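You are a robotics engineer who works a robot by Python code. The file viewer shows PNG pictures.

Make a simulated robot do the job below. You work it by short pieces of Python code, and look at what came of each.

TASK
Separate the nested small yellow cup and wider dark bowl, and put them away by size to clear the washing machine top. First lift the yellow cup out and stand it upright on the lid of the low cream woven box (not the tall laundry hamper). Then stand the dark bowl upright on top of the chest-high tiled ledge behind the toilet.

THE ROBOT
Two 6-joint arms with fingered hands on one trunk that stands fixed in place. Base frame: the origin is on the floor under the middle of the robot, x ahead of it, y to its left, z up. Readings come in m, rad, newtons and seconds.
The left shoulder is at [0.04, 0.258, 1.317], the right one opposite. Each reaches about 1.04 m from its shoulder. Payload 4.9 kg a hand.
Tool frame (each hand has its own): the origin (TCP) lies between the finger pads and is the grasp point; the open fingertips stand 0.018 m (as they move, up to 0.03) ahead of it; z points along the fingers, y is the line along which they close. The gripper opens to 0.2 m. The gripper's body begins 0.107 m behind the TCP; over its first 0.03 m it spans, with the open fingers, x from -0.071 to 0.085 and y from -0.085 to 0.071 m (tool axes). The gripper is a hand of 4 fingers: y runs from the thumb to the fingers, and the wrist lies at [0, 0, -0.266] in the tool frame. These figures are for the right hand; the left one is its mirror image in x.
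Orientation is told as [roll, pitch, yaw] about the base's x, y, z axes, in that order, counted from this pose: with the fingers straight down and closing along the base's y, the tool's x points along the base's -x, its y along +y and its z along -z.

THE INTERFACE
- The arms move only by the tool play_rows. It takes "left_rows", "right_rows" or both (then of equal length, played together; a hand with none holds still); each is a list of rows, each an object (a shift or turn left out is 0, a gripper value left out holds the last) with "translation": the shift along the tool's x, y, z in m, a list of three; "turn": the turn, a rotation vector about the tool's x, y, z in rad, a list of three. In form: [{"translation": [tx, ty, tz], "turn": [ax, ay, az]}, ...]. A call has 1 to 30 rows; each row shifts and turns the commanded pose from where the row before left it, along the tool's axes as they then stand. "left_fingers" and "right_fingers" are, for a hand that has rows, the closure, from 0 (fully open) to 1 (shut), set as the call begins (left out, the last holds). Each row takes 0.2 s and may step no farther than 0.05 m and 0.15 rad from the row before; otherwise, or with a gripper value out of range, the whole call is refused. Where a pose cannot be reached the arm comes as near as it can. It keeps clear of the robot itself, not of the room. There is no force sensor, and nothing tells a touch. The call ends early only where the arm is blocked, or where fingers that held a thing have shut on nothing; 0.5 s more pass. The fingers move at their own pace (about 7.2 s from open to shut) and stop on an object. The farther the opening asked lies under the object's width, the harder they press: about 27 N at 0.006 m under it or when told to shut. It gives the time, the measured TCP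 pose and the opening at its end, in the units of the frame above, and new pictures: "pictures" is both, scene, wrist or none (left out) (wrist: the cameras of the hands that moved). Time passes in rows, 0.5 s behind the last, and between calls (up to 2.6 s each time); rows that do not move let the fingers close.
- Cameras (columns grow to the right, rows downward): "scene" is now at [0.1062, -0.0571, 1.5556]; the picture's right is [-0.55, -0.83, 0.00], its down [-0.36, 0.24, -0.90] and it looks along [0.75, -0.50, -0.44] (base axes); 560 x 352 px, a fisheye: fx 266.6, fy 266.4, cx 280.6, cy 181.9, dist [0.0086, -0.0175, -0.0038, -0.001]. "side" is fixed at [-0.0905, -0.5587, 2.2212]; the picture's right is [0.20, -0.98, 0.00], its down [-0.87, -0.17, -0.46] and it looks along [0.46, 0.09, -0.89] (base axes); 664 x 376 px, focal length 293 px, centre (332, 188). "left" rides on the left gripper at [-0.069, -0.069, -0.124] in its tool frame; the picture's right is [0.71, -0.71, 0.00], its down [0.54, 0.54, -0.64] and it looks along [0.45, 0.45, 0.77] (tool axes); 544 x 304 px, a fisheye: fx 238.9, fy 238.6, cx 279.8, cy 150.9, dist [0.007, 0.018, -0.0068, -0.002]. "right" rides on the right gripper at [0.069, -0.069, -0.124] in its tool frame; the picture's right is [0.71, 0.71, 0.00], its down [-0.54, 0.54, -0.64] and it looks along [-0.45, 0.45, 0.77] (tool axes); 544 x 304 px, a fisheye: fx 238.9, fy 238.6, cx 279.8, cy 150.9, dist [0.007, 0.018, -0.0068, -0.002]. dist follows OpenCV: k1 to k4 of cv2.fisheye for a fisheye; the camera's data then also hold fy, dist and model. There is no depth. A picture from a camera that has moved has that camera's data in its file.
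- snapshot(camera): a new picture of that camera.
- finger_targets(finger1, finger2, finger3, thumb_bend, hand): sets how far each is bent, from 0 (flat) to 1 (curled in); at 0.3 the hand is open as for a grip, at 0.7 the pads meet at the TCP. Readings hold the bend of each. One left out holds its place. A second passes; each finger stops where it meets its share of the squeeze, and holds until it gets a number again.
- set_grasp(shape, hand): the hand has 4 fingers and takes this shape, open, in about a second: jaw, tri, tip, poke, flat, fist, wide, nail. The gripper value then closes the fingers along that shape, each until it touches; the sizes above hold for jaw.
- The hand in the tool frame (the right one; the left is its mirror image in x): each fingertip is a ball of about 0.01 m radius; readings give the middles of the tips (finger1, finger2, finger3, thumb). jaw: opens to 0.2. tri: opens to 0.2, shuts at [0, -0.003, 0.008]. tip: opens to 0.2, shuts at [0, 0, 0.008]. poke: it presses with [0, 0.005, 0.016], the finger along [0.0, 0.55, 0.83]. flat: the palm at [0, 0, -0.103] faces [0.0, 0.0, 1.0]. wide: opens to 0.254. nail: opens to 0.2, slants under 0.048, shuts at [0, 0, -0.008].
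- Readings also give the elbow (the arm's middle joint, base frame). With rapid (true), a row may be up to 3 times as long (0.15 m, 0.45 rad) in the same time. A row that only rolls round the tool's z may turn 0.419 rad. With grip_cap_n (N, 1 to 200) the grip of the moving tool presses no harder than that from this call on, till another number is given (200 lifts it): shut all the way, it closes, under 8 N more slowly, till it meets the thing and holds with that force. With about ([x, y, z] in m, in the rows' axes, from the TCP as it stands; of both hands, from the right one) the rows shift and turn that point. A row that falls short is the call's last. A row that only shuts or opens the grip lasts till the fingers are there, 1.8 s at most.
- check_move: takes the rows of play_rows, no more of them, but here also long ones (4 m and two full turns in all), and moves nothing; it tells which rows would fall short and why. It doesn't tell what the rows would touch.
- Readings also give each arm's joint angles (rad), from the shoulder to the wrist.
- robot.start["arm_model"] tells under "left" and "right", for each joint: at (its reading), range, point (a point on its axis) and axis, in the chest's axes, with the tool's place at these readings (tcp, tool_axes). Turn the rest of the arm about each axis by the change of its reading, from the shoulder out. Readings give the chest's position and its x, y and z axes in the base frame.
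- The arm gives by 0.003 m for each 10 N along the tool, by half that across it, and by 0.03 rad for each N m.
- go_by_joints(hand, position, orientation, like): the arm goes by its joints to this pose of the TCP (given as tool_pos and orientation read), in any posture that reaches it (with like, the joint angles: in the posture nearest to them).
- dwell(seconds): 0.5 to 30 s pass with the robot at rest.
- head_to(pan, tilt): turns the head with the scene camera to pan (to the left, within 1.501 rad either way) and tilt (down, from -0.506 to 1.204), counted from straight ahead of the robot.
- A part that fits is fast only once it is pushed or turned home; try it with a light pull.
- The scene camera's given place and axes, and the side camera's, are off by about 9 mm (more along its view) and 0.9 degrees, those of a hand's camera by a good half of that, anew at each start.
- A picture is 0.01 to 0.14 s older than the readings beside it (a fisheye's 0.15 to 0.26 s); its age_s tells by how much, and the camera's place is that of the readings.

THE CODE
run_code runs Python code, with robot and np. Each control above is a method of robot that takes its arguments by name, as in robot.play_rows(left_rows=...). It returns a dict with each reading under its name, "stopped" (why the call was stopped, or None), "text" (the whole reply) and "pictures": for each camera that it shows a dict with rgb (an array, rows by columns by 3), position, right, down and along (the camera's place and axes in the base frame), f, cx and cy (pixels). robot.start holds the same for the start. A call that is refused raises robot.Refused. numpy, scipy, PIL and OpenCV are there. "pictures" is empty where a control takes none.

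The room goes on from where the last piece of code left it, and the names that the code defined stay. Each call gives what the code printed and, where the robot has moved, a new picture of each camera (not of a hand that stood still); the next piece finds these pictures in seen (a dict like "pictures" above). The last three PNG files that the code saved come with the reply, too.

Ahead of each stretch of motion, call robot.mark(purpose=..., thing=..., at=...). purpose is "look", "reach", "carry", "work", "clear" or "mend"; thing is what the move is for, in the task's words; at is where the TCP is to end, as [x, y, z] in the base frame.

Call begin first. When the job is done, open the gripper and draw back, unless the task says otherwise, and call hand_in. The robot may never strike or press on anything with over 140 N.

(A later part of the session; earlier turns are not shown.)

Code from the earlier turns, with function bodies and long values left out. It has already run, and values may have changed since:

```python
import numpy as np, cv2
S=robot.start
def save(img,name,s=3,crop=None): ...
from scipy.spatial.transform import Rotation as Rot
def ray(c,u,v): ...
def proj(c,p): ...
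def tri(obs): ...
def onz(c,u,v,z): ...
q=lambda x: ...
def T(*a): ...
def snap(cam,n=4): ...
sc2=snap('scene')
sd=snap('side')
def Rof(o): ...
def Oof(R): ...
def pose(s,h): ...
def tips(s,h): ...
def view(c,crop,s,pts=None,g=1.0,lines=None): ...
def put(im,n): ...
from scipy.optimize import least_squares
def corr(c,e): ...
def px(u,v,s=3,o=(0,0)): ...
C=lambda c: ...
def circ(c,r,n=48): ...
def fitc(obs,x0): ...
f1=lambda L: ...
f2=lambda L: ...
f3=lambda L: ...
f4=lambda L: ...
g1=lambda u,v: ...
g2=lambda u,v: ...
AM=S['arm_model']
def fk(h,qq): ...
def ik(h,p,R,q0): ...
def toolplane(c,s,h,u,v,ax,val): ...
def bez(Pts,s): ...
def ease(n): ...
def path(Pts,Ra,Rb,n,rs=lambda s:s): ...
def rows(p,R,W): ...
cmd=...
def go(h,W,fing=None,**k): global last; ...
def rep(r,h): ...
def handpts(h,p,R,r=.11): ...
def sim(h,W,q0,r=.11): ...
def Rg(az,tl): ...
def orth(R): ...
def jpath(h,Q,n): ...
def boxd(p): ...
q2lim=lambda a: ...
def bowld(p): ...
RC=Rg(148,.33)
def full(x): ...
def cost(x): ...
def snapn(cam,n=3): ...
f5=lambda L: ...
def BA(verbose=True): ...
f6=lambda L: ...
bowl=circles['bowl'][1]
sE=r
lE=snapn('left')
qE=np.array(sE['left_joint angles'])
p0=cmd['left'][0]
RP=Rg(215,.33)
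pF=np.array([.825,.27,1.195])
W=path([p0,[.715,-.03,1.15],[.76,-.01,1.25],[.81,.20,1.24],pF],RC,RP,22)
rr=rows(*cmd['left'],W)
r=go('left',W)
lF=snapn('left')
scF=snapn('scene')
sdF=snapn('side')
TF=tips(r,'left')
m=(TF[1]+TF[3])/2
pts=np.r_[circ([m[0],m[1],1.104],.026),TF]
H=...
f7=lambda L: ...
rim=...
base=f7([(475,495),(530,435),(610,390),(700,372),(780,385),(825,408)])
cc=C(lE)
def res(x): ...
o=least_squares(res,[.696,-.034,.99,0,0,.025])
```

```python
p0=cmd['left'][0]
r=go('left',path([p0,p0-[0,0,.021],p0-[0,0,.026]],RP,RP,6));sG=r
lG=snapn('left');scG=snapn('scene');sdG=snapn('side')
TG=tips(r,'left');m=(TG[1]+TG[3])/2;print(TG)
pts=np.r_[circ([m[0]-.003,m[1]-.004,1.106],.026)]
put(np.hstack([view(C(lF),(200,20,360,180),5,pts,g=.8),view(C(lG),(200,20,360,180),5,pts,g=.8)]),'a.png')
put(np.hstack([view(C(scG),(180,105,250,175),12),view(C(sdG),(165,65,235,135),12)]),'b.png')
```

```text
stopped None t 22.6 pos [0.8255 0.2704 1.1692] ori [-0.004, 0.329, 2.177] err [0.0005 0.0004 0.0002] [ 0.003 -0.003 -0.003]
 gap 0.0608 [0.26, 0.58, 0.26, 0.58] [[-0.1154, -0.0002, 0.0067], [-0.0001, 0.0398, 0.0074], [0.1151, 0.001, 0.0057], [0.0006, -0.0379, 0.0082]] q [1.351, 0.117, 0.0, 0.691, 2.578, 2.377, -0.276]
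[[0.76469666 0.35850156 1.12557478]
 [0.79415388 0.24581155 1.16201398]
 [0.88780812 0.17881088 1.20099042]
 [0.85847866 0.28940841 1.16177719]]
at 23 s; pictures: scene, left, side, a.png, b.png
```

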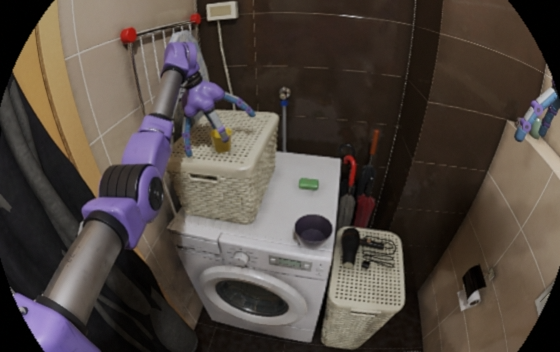

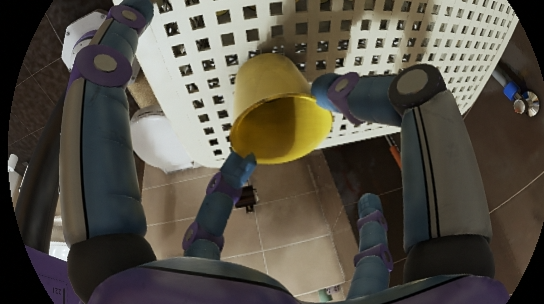

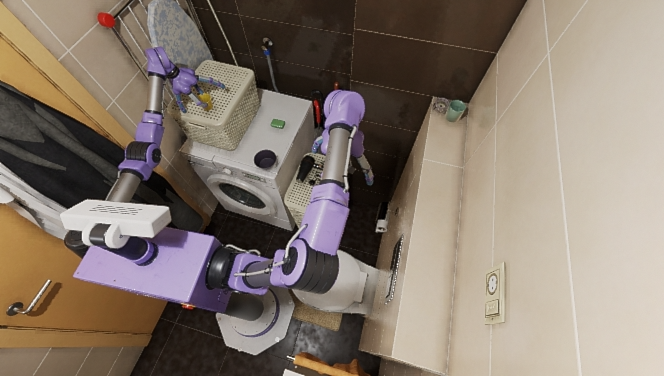

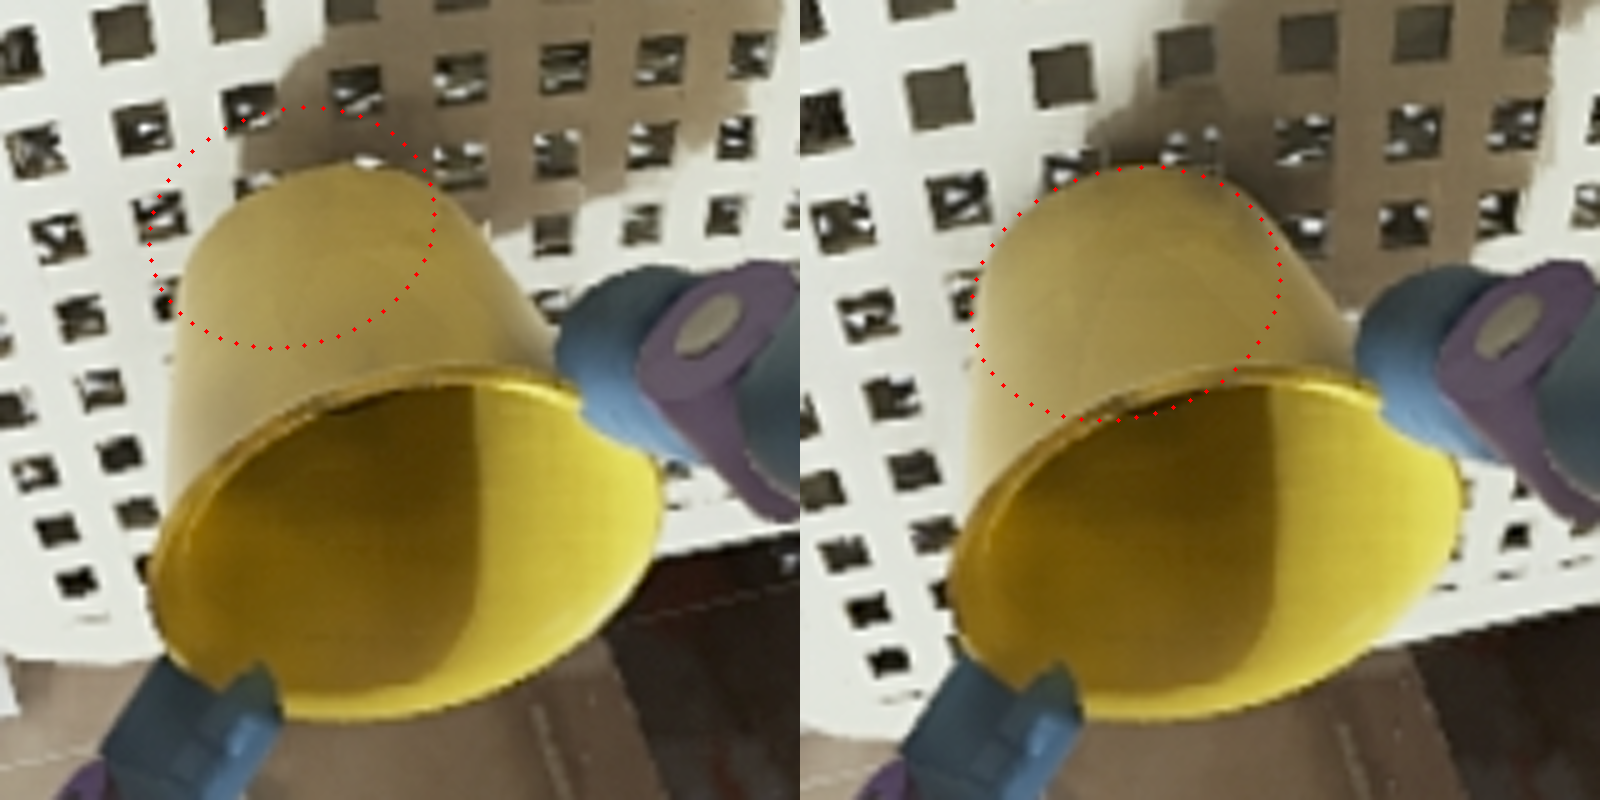

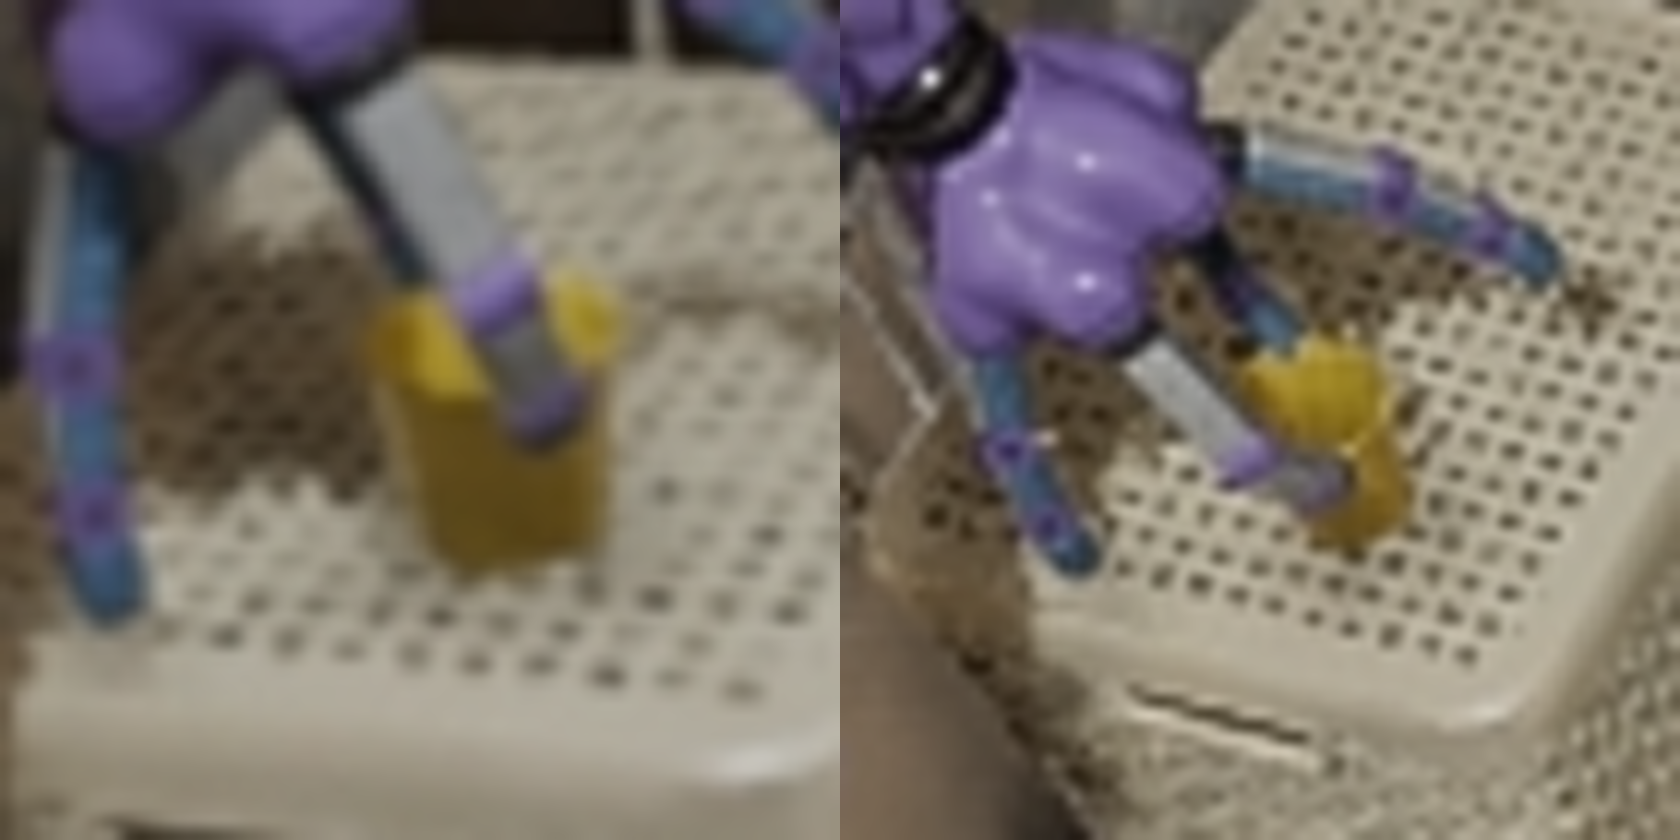

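```python
robot.mark(purpose="clear",thing="yellow cup",at=[.66,.27,1.22])
p0=cmd['left'][0]
r=go('left',[(p0-[0,0,.001],RP)]*2,fing=.42);sH=r
lH=snapn('left');scH=snapn('scene');sdH=snapn('side')
put(np.hstack([view(C(lG),(200,20,360,180),5,pts,g=.8),view(C(lH),(200,20,360,180),5,pts,g=.8)]),'a.png')
p0=cmd['left'][0];qH=np.array(r['left_joint angles'])
RQ=Rot.from_rotvec([0,-.55,0]).as_matrix()@RP
W=path([p0,p0+[-.005,0,.09],p0+[-.05,0,.12],[.64,.27,1.235]],RP,RQ,13,rs=lambda s:s**1.5)
sim('left',W,qH,.13)
cp=np.array([.8235,.2635])
def cupd(p): return np.hypot(max(np.hypot(*(p[:2]-cp))-.036,0),max(p[2]-1.167,0))
print([round(min(cupd(p+R@np.array(t))-.011 for t in r['left_fingertips']),3) for p,R in W])
print(robot.check_move(left_rows=rows(*cmd['left'],W))['text'])
```

```text
stopped None t 23.9 pos [0.826  0.2697 1.1665] ori [-0.004, 0.329, 2.177] err [ 0.001  -0.0003 -0.0015] [ 0.003 -0.003 -0.003]
 gap 0.1161 [0.0, 0.47, 0.0, 0.47] [[-0.1452, -0.0005, -0.0115], [-0.0001, 0.0686, 0.0082], [0.1436, -0.0003, -0.0116], [0.0008, -0.0666, 0.0077]] q [1.346, 0.119, 0.0, 0.695, 2.58, 2.375, -0.276]
[0.824 0.27  1.178] [ 1.36  0.12  0.    0.7   2.56  2.4  -0.28] 0.0 box 0.013 low 1.116
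[0.822 0.27  1.192] [ 1.37  0.12  0.    0.72  2.54  2.43 -0.3 ] 0.0 box 0.026 low 1.129
[0.819 0.27  1.208] [ 1.36  0.12  0.    0.78  2.51  2.48 -0.33] 0.0 box 0.041 low 1.144
[0.813 0.27  1.225] [ 1.34  0.13  0.    0.87  2.47  2.55 -0.36] 0.0 box 0.055 low 1.158
[0.803 0.27  1.239] [ 1.3   0.13  0.    0.99  2.43  2.62 -0.41] 0.0 box 0.068 low 1.17
[0.79  0.27  1.251] [ 1.24  0.14  0.    1.13  2.39  2.7  -0.45] 0.0 box 0.078 low 1.178
[0.772 0.27  1.258] [ 1.17  0.16  0.    1.28  2.36  2.77 -0.49] 0.0 box 0.085 low 1.182
[0.751 0.27  1.261] [ 1.09  0.18  0.    1.45  2.36  2.81 -0.5 ] 0.0 box 0.092 low 1.182
[0.726 0.27  1.26 ] [ 1.01  0.21  0.    1.61  2.42  2.81 -0.46] 0.0 box 0.099 low 1.177
[0.701 0.27  1.255] [ 0.92  0.25  0.    1.76  2.52  2.75 -0.37] 0.0 box 0.108 low 1.169
[0.676 0.27  1.248] [ 0.83  0.3   0.    1.9   2.66  2.66 -0.24] 0.0 box 0.119 low 1.16
[0.655 0.27  1.241] [ 0.75  0.36  0.    2.01  2.8   2.56 -0.11] 0.0 box 0.13 low 1.151
[0.64  0.27  1.235] [ 0.7   0.39  0.    2.08  2.86  2.5  -0.04] 0.0026 box 0.139 low 1.145
[np.float64(0.017), np.float64(0.023), np.float64(0.034), np.float64(0.049), np.float64(0.063), np.float64(0.076), np.float64(0.086), np.float64(0.093), np.float64(0.097), np.float64(0.102), np.float64(0.11), np.float64(0.119), np.float64(0.126)]
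every row is in reach
left fingertips at the last pose, as now bent (base frame): [[0.59, 0.386, 1.161], [0.598, 0.229, 1.2], [0.674, 0.162, 1.324], [0.692, 0.307, 1.257]]
at 24 s; pictures: scene, left, side, a.png
```

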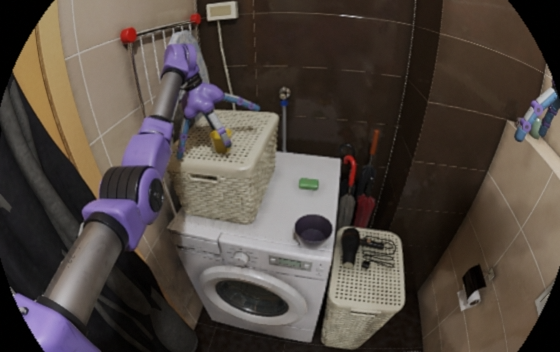

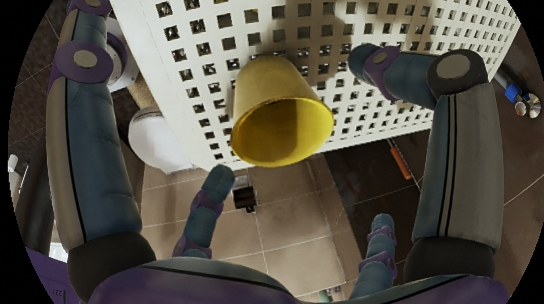

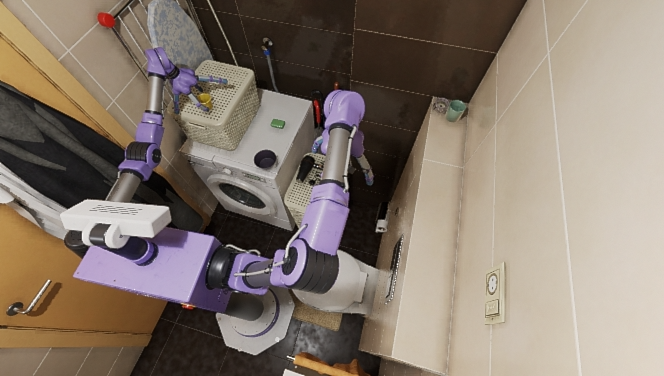

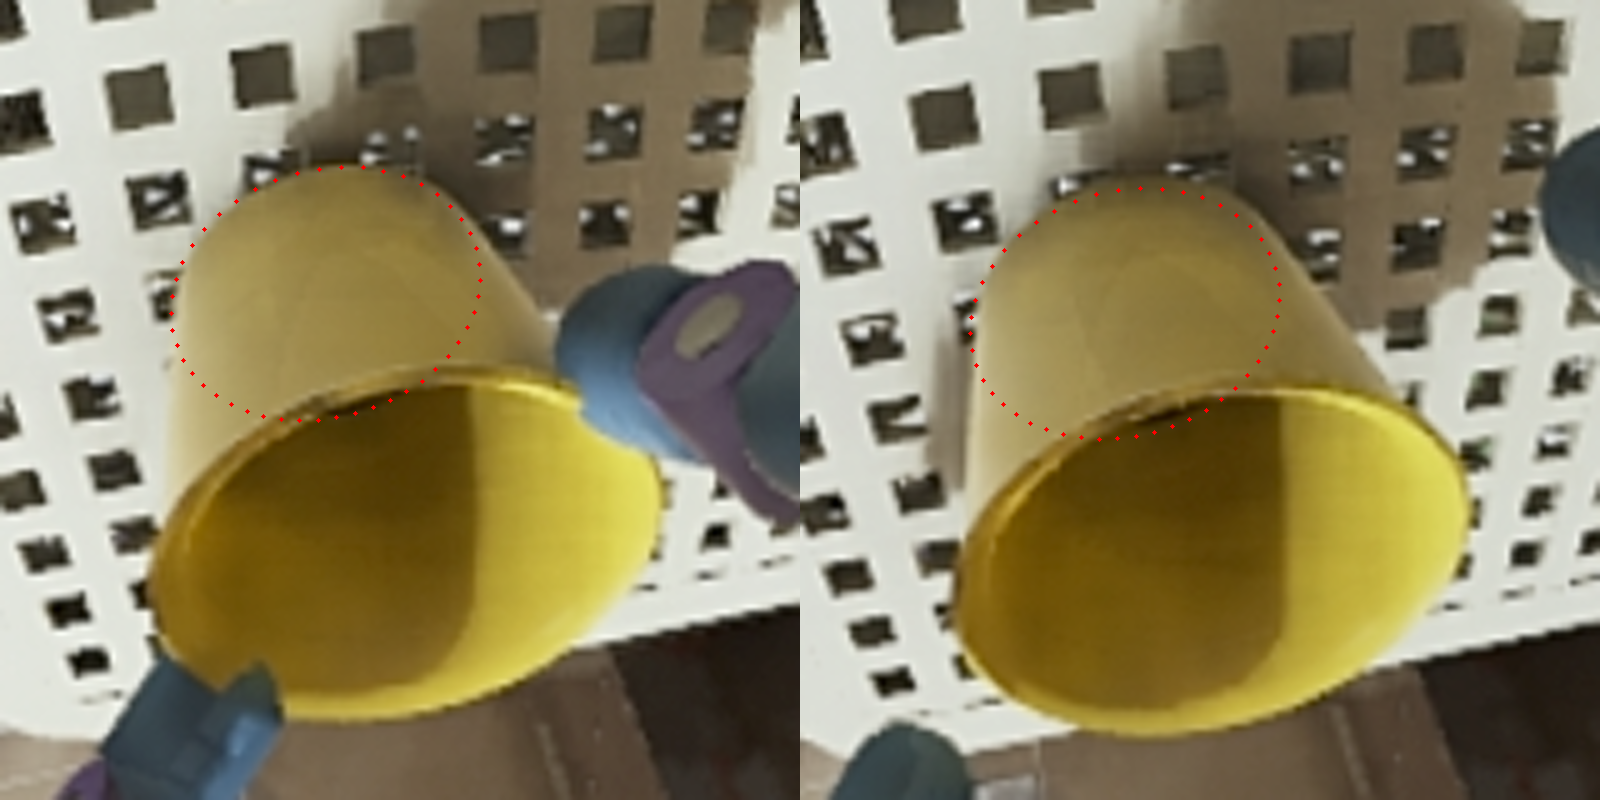

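```python
qU,_=ik('left',p0+[0,0,.10],RP,qH)
qEnd=np.array([.92,.10,0,1.68,2.25,2.72,-.55])
W=jpath('left',[qH,qU,qEnd],12)
sim('left',W,qH,.13)
print([round(min(cupd(p+R@np.array(t))-.011 for t in r['left_fingertips']),3) for p,R in W])
print(robot.check_move(left_rows=rows(*cmd['left'],W))['text'])
```

```text
[0.826 0.271 1.175] [ 1.37  0.12  0.    0.68  2.58  2.38 -0.28] 0.0 box 0.01 low 1.113
[0.827 0.271 1.186] [ 1.39  0.12  0.    0.66  2.57  2.38 -0.28] 0.0 box 0.022 low 1.125
[0.828 0.271 1.199] [ 1.41  0.12  0.    0.65  2.56  2.39 -0.29] 0.0 box 0.035 low 1.138
[0.828 0.271 1.212] [ 1.42  0.11  0.    0.67  2.54  2.41 -0.3 ] 0.0 box 0.047 low 1.15
[0.827 0.272 1.223] [ 1.41  0.11  0.    0.72  2.51  2.43 -0.32] 0.0 box 0.057 low 1.16
[0.825 0.272 1.23 ] [ 1.38  0.11  0.    0.81  2.48  2.47 -0.35] 0.0 box 0.064 low 1.167
[0.819 0.271 1.234] [ 1.32  0.11  0.    0.93  2.44  2.51 -0.38] 0.0 box 0.067 low 1.17
[0.808 0.269 1.235] [ 1.24  0.11  0.    1.09  2.4   2.55 -0.42] 0.0 box 0.067 low 1.17
[0.792 0.266 1.232] [ 1.15  0.1   0.    1.26  2.35  2.6  -0.46] 0.0 box 0.064 low 1.166
[0.77  0.262 1.228] [ 1.06  0.1   0.    1.43  2.31  2.65 -0.5 ] 0.0 box 0.063 low 1.161
[0.748 0.257 1.224] [ 0.98  0.1   0.    1.58  2.27  2.69 -0.53] 0.0 box 0.067 low 1.156
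[0.731 0.254 1.221] [ 0.92  0.1   0.    1.68  2.25  2.72 -0.55] 0.0 box 0.074 low 1.15
[np.float64(0.016), np.float64(0.017), np.float64(0.023), np.float64(0.032), np.float64(0.039), np.float64(0.044), np.float64(0.047), np.float64(0.049), np.float64(0.056), np.float64(0.065), np.float64(0.065), np.float64(0.064)]
every row is in reach
left fingertips at the last pose, as now bent (base frame): [[0.673, 0.379, 1.175], [0.683, 0.219, 1.187], [0.775, 0.133, 1.286], [0.786, 0.286, 1.241]]
at 24 s; pictures: scene, side
```

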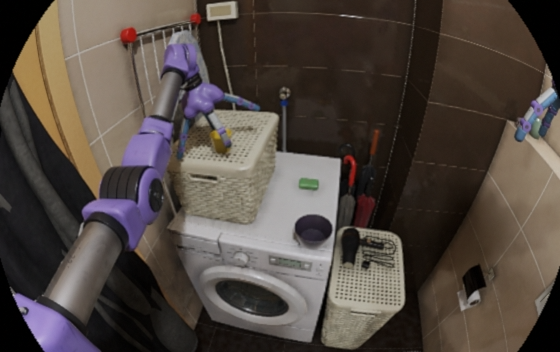

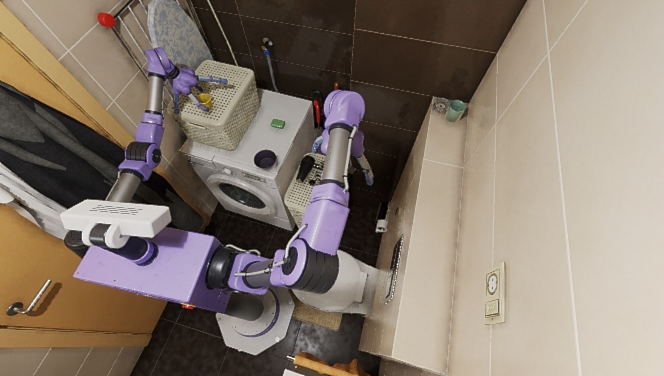

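```python
qEnd=np.array([.74,.14,0,1.92,2.15,2.75,-.6])
W=jpath('left',[qH,qU+[.03,0,0,0,0,0,0],qEnd],14)
sim('left',W[-5:],qH,.13)
cl=[round(min(cupd(p+R@np.array(t))-.011 for t in r['left_fingertips']),3) for p,R in W];print(cl)
t=robot.check_move(left_rows=rows(*cmd['left'],W))['text'];print(t)
if t.startswith('every') and min(cl)>.012 and W[-1][0][1]<.31:
    robot.mark(purpose="clear",thing="yellow cup",at=W[-1][0].tolist())
    r=go('left',W,fing=0.)
def Rb(camaz,leanaz,tl):
    l=np.radians(leanaz);ax=np.array([-np.sin(l),np.cos(l),0])
    return Rot.from_rotvec(ax*tl).as_matrix()@Rof([0,0,np.radians(camaz-225)])
def allik(h,p,R,n=24):
    rg=np.array(AM[h]['range']);out=[];rs=np.random.RandomState(0)
    for _ in range(n):
        qq,e=ik(h,p,R,rs.uniform(rg[:,0],rg[:,1]))
        if e<1e-4 and not any(np.abs(qq-o).max()<.02 for o in out): out.append(qq)
    return sorted([o.round(2).tolist() for o in out])
for ca in(160,250,340): print('pick',ca,allik('right',np.array([.696,-.035,.895]),Rb(ca,250,.14)))
for x in(.25,.35,.45):
  for ca in(-5,85,175): print('ledge',x,ca,allik('right',np.array([x,-.7913+(.6107-x)*.075-.07,1.30]),Rb(ca,85,.14)))
```

```text
[0.784 0.292 1.216] [ 1.09  0.13  0.    1.33  2.31  2.6  -0.47] 0.0 box 0.056 low 1.155
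[0.759 0.292 1.207] [ 0.99  0.13  0.    1.51  2.26  2.65 -0.51] 0.0 box 0.059 low 1.14
[0.731 0.29  1.198] [ 0.89  0.14  0.    1.68  2.21  2.69 -0.55] 0.0 box 0.072 low 1.125
[0.704 0.287 1.192] [ 0.8   0.14  0.    1.82  2.18  2.73 -0.58] 0.0 box 0.091 low 1.113
[0.682 0.284 1.187] [ 0.74  0.14  0.    1.92  2.15  2.75 -0.6 ] 0.0 box 0.107 low 1.105
[np.float64(0.015), np.float64(0.016), np.float64(0.022), np.float64(0.029), np.float64(0.036), np.float64(0.039), np.float64(0.039), np.float64(0.037), np.float64(0.037), np.float64(0.046), np.float64(0.053), np.float64(0.052), np.float64(0.06), np.float64(0.071)]
every row is in reach
left fingertips at the last pose, as now bent (base frame): [[0.62, 0.411, 1.15], [0.638, 0.251, 1.147], [0.73, 0.16, 1.243], [0.735, 0.318, 1.213]]
stopped None t 27.2 pos [0.6824 0.2857 1.186 ] ori [-0.547, 0.33, 1.983] err [-0.      0.0012 -0.0014] [-0.004 -0.005 -0.001]
 gap 0.2 [0.0, 0.3, 0.0, 0.3] [[-0.1465, 0.0, -0.0129], [0.0, 0.1094, 0.0083], [0.1463, 0.0001, -0.0129], [0.0, -0.1098, 0.0073]] q [0.735, 0.152, 0.0, 1.925, 2.183, 2.731, -0.574]
pick 160 [[0.73, -0.33, 0.0, 1.12, 0.67, -2.25, 0.55], [0.73, -0.33, 0.0, 1.12, 2.2, 2.25, 2.08]]
pick 250 [[0.73, -0.33, 0.0, 1.12, 0.67, -2.25, -1.02], [0.73, -0.33, 0.0, 1.12, 2.2, 2.25, 0.51]]
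pick 340 [[0.73, -0.33, 0.0, 1.12, 0.67, -2.25, -2.59], [0.73, -0.33, 0.0, 1.12, 2.2, 2.25, -1.06]]
ledge 0.25 -5 []
ledge 0.25 85 []
ledge 0.25 175 []
ledge 0.35 -5 [[0.45, 1.73, 0.0, 1.18, -2.85, 2.64, -2.29]]
ledge 0.35 85 [[0.45, 1.73, 0.0, 1.18, 2.49, -2.64, 1.48]]
ledge 0.35 175 [[0.45, 1.73, 0.0, 1.18, -2.85, 2.64, 0.85], [0.45, 1.73, 0.0, 1.18, 2.49, -2.64, -0.09]]
ledge 0.45 -5 [[-0.36, 2.17, 0.0, 0.82, -1.65, 1.96, -1.95], [-0.36, 2.17, 0.0, 0.82, 2.77, -1.96, 2.47]]
ledge 0.45 85 [[-0.36, 2.17, 0.0, 0.82, 2.77, -1.96, 0.9]]
ledge 0.45 175 [[-0.36, 2.17, 0.0, 0.82, -1.65, 1.96, 1.19], [-0.36, 2.17, 0.0, 0.82, 2.77, -1.96, -0.67]]
at 27 s; pictures: scene, left, side
```

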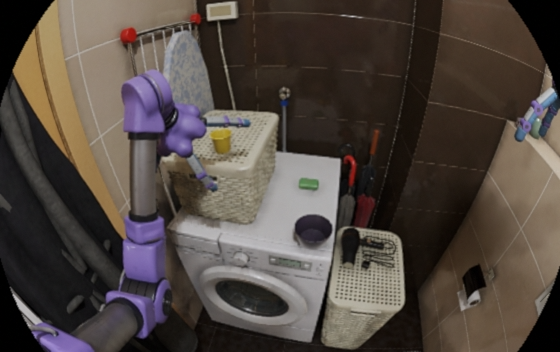

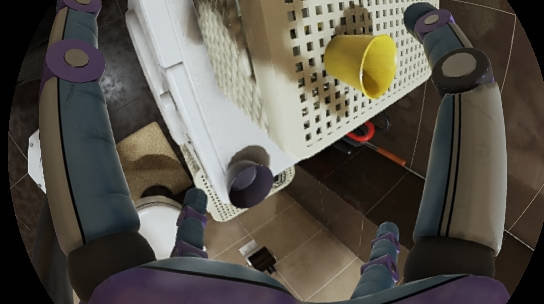

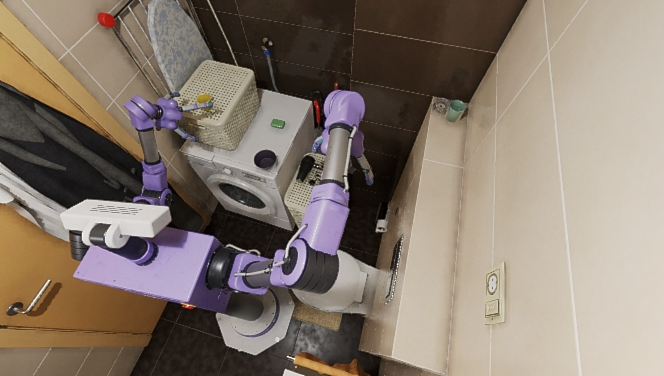

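```python
sI=r;lI=snapn('left');scI=snapn('scene');sdI=snapn('side');rI=snapn('right')
robot.mark(purpose="look",thing="dark bowl and tiled ledge",at=S['right_tool_pos'])
r=robot.head_to(pan=-.72,tilt=.62);sc3=snapn('scene')
put(view(sc3,(0,0,560,352),3),'a.png')
pts=circ(bowl,bowl[3])
put(np.hstack([view(C(lI),(215,135,290,215),10,pts),view(C(rI),(335,115,410,195),10,pts)]),'b.png')
ly=lambda x:-.7913+(.6107-x)*.075-.07
for tl in(.14,.22,.3):
  for x in(.3,.4,.45,.48,.5,.52,.54):
    out=[]
    for z in(1.30,1.35):
        qq,e=ik('right',np.array([x,ly(x),z]),Rb(85,85,tl),[1.5,.9,0,.5,1.0,-2.4,0]);out+=[qq.round(2),round(e,3)]
    print(tl,x,*out)
```

```text
0.14 0.3 [ 2.25  1.    0.    0.03  0.48 -2.71  0.88] 0.093 [ 2.36  0.96  0.    0.03  0.5  -2.83  0.98] 0.077
0.14 0.4 [ 1.83  0.93  0.    0.37  0.96 -2.86  1.09] 0.051 [ 2.02  0.88  0.    0.27  0.8  -2.86  1.08] 0.038
0.14 0.45 [ 1.72  0.9   0.    0.48  1.06 -2.86  1.16] 0.024 [ 1.89  0.85  0.    0.38  0.91 -2.86  1.13] 0.014
0.14 0.48 [ 1.66  0.88  0.    0.53  1.11 -2.86  1.19] 0.007 [ 1.9   0.82  0.    0.35  0.79 -2.72  1.04] 0.0
0.14 0.5 [ 1.71  0.85  0.    0.46  0.92 -2.7   1.07] 0.0 [ 2.02  0.8   0.    0.17  0.51 -2.48  0.89] 0.007
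0.14 0.52 [ 1.92  0.8   0.    0.17  0.52 -2.37  0.84] 0.004 [ 2.    0.78  0.    0.17  0.49 -2.43  0.87] 0.017
0.14 0.54 [ 1.9   0.79  0.    0.17  0.5  -2.33  0.83] 0.014 [ 1.99  0.77  0.    0.17  0.47 -2.38  0.86] 0.027
0.22 0.3 [ 2.02  1.    0.    0.27  0.75 -2.86  0.96] 0.107 [ 2.35  0.94  0.    0.03  0.37 -2.72  0.88] 0.091
0.22 0.4 [ 1.71  0.93  0.    0.51  1.01 -2.86  1.09] 0.06 [ 1.92  0.88  0.    0.39  0.82 -2.86  1.06] 0.049
0.22 0.45 [ 1.61  0.9   0.    0.6   1.09 -2.86  1.16] 0.031 [ 1.8   0.85  0.    0.49  0.92 -2.86  1.12] 0.022
0.22 0.48 [ 1.57  0.88  0.    0.64  1.12 -2.86  1.2 ] 0.013 [ 1.75  0.83  0.    0.54  0.96 -2.86  1.16] 0.004
0.22 0.5 [ 1.55  0.86  0.    0.66  1.13 -2.85  1.21] 0.0 [ 1.83  0.8   0.    0.41  0.7  -2.63  0.98] 0.0
0.22 0.52 [ 1.68  0.81  0.    0.48  0.79 -2.58  0.98] 0.0 [ 1.99  0.76  0.    0.17  0.4  -2.37  0.83] 0.006
0.22 0.54 [ 1.9   0.77  0.    0.17  0.41 -2.27  0.8 ] 0.003 [ 1.98  0.75  0.    0.17  0.39 -2.32  0.82] 0.016
0.3 0.3 [ 1.81  1.02  0.    0.47  0.87 -2.86  0.95] 0.117 [ 2.08  0.95  0.    0.32  0.63 -2.86  0.93] 0.104
0.3 0.4 [ 1.54  0.96  0.    0.69  1.1  -2.86  1.11] 0.066 [ 1.79  0.89  0.    0.54  0.87 -2.86  1.05] 0.057
0.3 0.45 [ 1.48  0.92  0.    0.75  1.14 -2.86  1.18] 0.036 [ 1.7   0.85  0.    0.62  0.94 -2.86  1.11] 0.028
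0.3 0.48 [ 1.46  0.89  0.    0.77  1.15 -2.86  1.21] 0.016 [ 1.66  0.83  0.    0.65  0.97 -2.86  1.15] 0.01
0.3 0.5 [ 1.46  0.87  0.    0.78  1.15 -2.86  1.23] 0.003 [ 1.66  0.81  0.    0.63  0.9  -2.79  1.1 ] 0.0
0.3 0.52 [ 1.53  0.83  0.    0.67  0.92 -2.68  1.07] 0.0 [ 1.79  0.77  0.    0.44  0.59 -2.53  0.91] 0.0
0.3 0.54 [ 1.66  0.78  0.    0.5   0.65 -2.47  0.91] 0.0 [ 1.97  0.73  0.    0.17  0.3  -2.27  0.79] 0.005
at 29 s; pictures: scene, side, a.png, b.png
```

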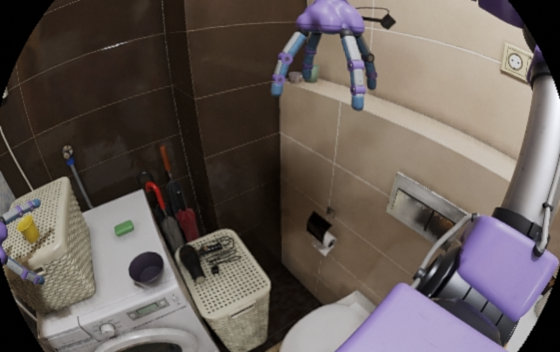

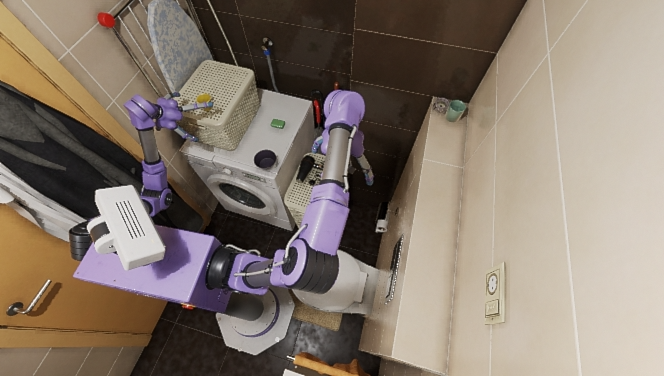

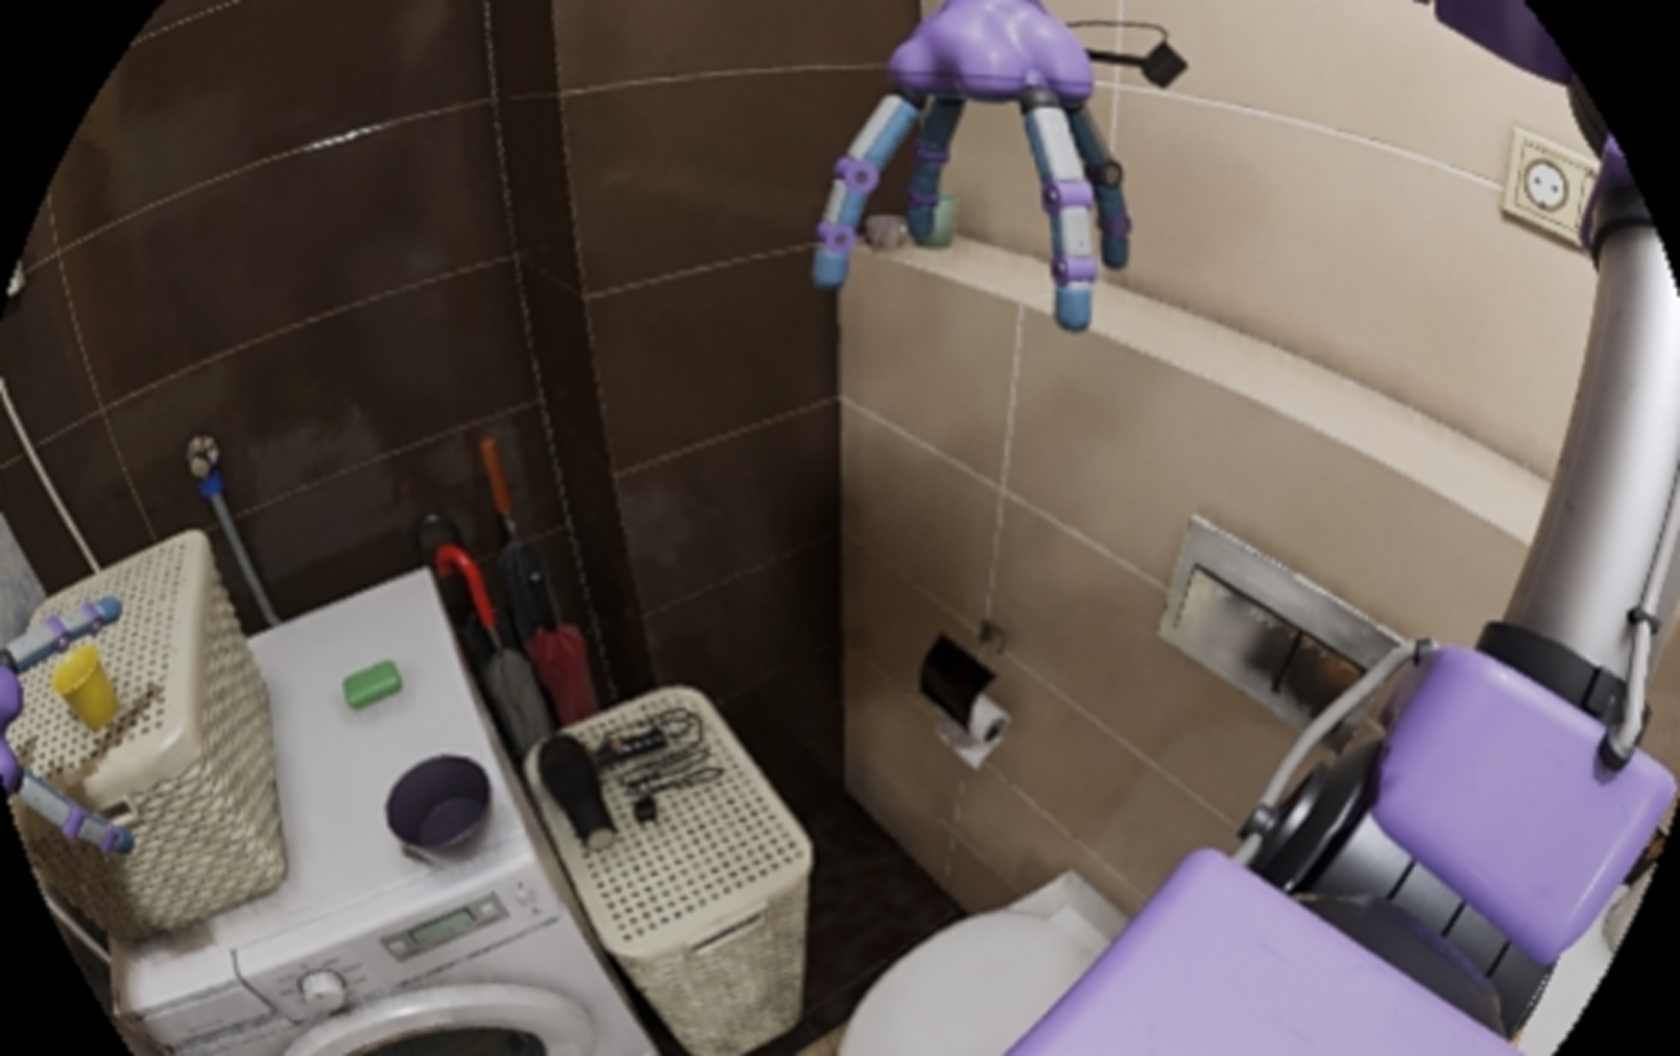

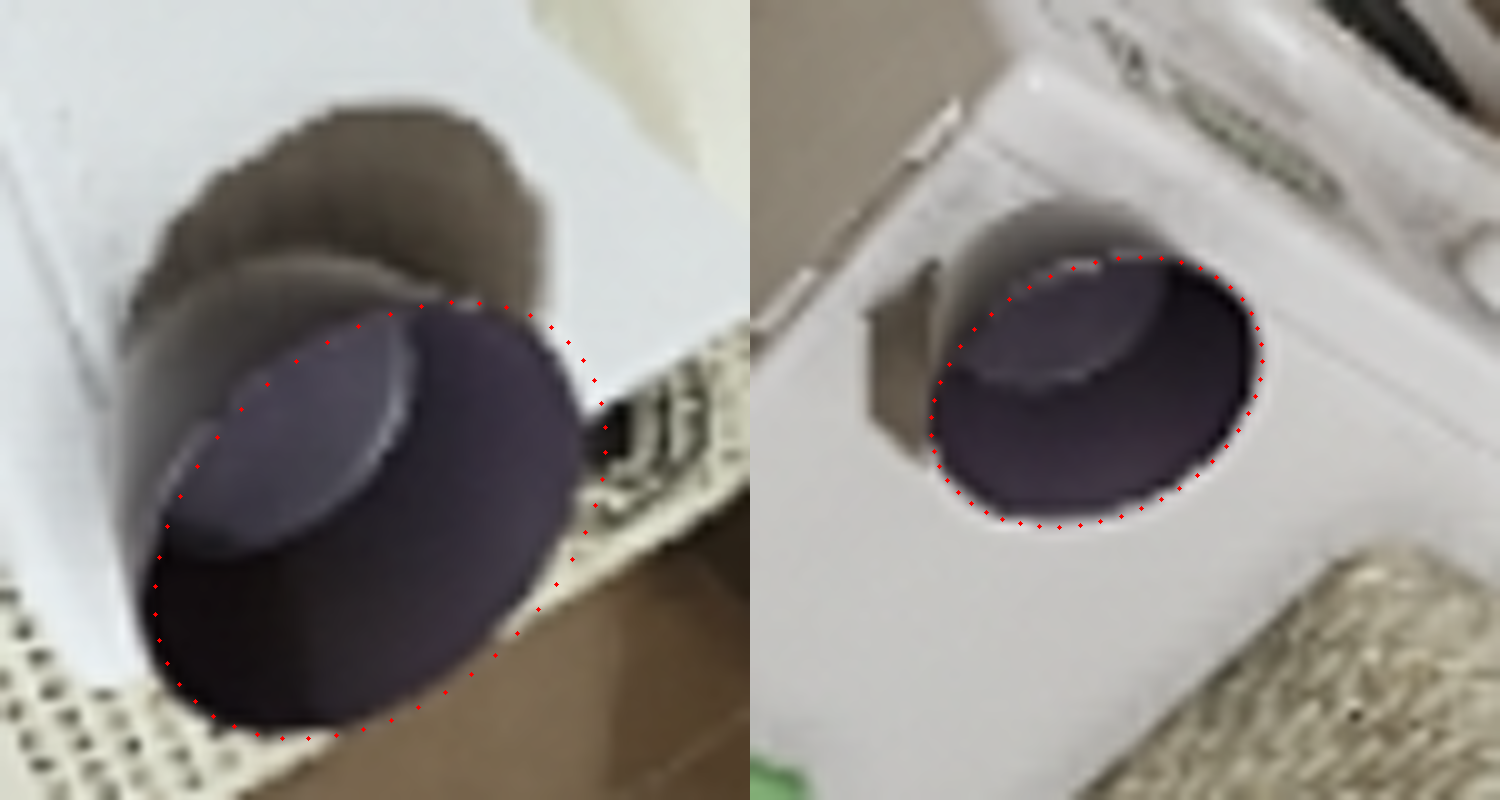

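```python
RB=Rb(190,280,.2)
qR=np.array(S['right_joint angles'])
pJ=np.array([.685,-.055,1.01])
qJ,e=ik('right',pJ,RB,[.9,-.3,0,1,.7,-2.3,0]);print(qJ.round(3),e,q2lim(qJ[0]))
qK,e=ik('right',np.array([.697,-.036,.897]),RB,qJ);print(qK.round(3),e,q2lim(qK[0]))
W=jpath('right',[qR,qJ],30)
a,b=cmd['right'][0],pJ;u=(b-a)/np.linalg.norm(b-a)
for s,(p,R) in zip(ease(30),W):
    print(p.round(2),R[:,2].round(2),'dev',round(np.linalg.norm(np.cross(p-a,u)),2),'elbow',fk('right',bez([qR,qJ],s))[2][3].round(2))
print(robot.check_move(right_rows=rows(*cmd['right'],W))['text'])
print(robot.check_move(right_rows=rows(*cmd['right'],path([a,b],cmd['right'][1],RB,20)))['text'])
```

```text
[ 0.861 -0.279  0.     1.193  1.319 -2.862  0.561] 0.0038405287040970243 -0.3177502506040182
[ 0.794 -0.282  0.     1.015  0.844 -2.3    0.085] 7.990718648698829e-09 -0.3009247364024353
[ 0.44 -0.49  1.4 ] [ 0.06  0.04 -1.  ] dev 0.01 elbow [ 0.03 -0.5   1.6 ]
[ 0.46 -0.49  1.4 ] [ 0.14  0.1  -0.99] dev 0.03 elbow [ 0.03 -0.51  1.59]
[ 0.48 -0.49  1.4 ] [ 0.24  0.17 -0.96] dev 0.05 elbow [ 0.03 -0.53  1.58]
[ 0.51 -0.49  1.4 ] [ 0.35  0.25 -0.9 ] dev 0.07 elbow [ 0.03 -0.55  1.56]
[ 0.54 -0.49  1.41] [ 0.47  0.33 -0.82] dev 0.1 elbow [ 0.03 -0.56  1.53]
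[ 0.57 -0.5   1.42] [ 0.59  0.41 -0.7 ] dev 0.14 elbow [ 0.03 -0.58  1.51]
[ 0.6  -0.5   1.45] [ 0.7   0.47 -0.54] dev 0.17 elbow [ 0.03 -0.6   1.48]
[ 0.63 -0.52  1.47] [ 0.8   0.49 -0.35] dev 0.21 elbow [ 0.04 -0.61  1.44]
[ 0.65 -0.54  1.5 ] [ 0.87  0.47 -0.15] dev 0.25 elbow [ 0.05 -0.62  1.41]
[ 0.67 -0.58  1.52] [0.92 0.39 0.05] dev 0.28 elbow [ 0.06 -0.63  1.37]
[ 0.69 -0.62  1.53] [0.94 0.26 0.23] dev 0.31 elbow [ 0.07 -0.63  1.33]
[ 0.7  -0.67  1.53] [0.93 0.09 0.35] dev 0.34 elbow [ 0.09 -0.63  1.29]
[ 0.71 -0.72  1.51] [ 0.91 -0.1   0.39] dev 0.36 elbow [ 0.11 -0.62  1.25]
[ 0.72 -0.77  1.46] [ 0.89 -0.3   0.36] dev 0.39 elbow [ 0.13 -0.61  1.22]
[ 0.74 -0.79  1.4 ] [ 0.85 -0.46  0.25] dev 0.42 elbow [ 0.15 -0.59  1.18]
[ 0.75 -0.8   1.32] [ 0.82 -0.56  0.08] dev 0.45 elbow [ 0.17 -0.57  1.15]
[ 0.77 -0.78  1.24] [ 0.79 -0.6  -0.13] dev 0.47 elbow [ 0.2  -0.54  1.13]
[ 0.79 -0.74  1.16] [ 0.75 -0.57 -0.33] dev 0.48 elbow [ 0.22 -0.51  1.11]
[ 0.8  -0.68  1.09] [ 0.7  -0.49 -0.53] dev 0.47 elbow [ 0.24 -0.48  1.09]
[ 0.8  -0.6   1.03] [ 0.63 -0.36 -0.69] dev 0.44 elbow [ 0.26 -0.44  1.08]
[ 0.8  -0.52  1.  ] [ 0.55 -0.23 -0.81] dev 0.4 elbow [ 0.28 -0.4   1.07]
[ 0.79 -0.43  0.97] [ 0.45 -0.1  -0.89] dev 0.34 elbow [ 0.3  -0.37  1.07]
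[ 0.78 -0.36  0.96] [ 0.35  0.01 -0.94] dev 0.29 elbow [ 0.31 -0.33  1.07]
[ 0.76 -0.29  0.96] [ 0.26  0.09 -0.96] dev 0.23 elbow [ 0.32 -0.3   1.07]
[ 0.74 -0.23  0.96] [ 0.17  0.15 -0.97] dev 0.18 elbow [ 0.33 -0.26  1.08]
[ 0.73 -0.18  0.97] [ 0.1   0.18 -0.98] dev 0.13 elbow [ 0.33 -0.23  1.08]
[ 0.71 -0.13  0.98] [ 0.05  0.2  -0.98] dev 0.09 elbow [ 0.33 -0.21  1.09]
[ 0.7  -0.1   0.99] [ 0.01  0.2  -0.98] dev 0.05 elbow [ 0.33 -0.19  1.1 ]
[ 0.69 -0.07  1.  ] [-0.02  0.2  -0.98] dev 0.02 elbow [ 0.33 -0.17  1.1 ]
[ 0.69 -0.05  1.01] [-0.03  0.2  -0.98] dev 0.0 elbow [ 0.33 -0.16  1.11]
every row is in reach
right fingertips at the last pose, as now bent (base frame): [[0.598, 0.009, 1.015], [0.75, 0.035, 1.016], [0.776, -0.114, 0.985], [0.624, -0.141, 0.984]]
right hand would fall short: row 4, 5, 6, 7, 8, 9, 10, 11, 12, 13, 14, 15, 16, 17, 18, 19, 20 (row 4: joint 2 at its end (1 is at the shoulder); short by 0.011 m and 0.0 rad; no clear posture reaches the last pose from here; it does with the tool turned by [0.262, 0.052, 0.0] rad about the base axes)
right fingertips at the last pose, as now bent (base frame): [[0.595, 0.008, 1.018], [0.747, 0.035, 1.018], [0.773, -0.114, 0.987], [0.621, -0.142, 0.987]]
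at 29 s; pictures: scene, side
```

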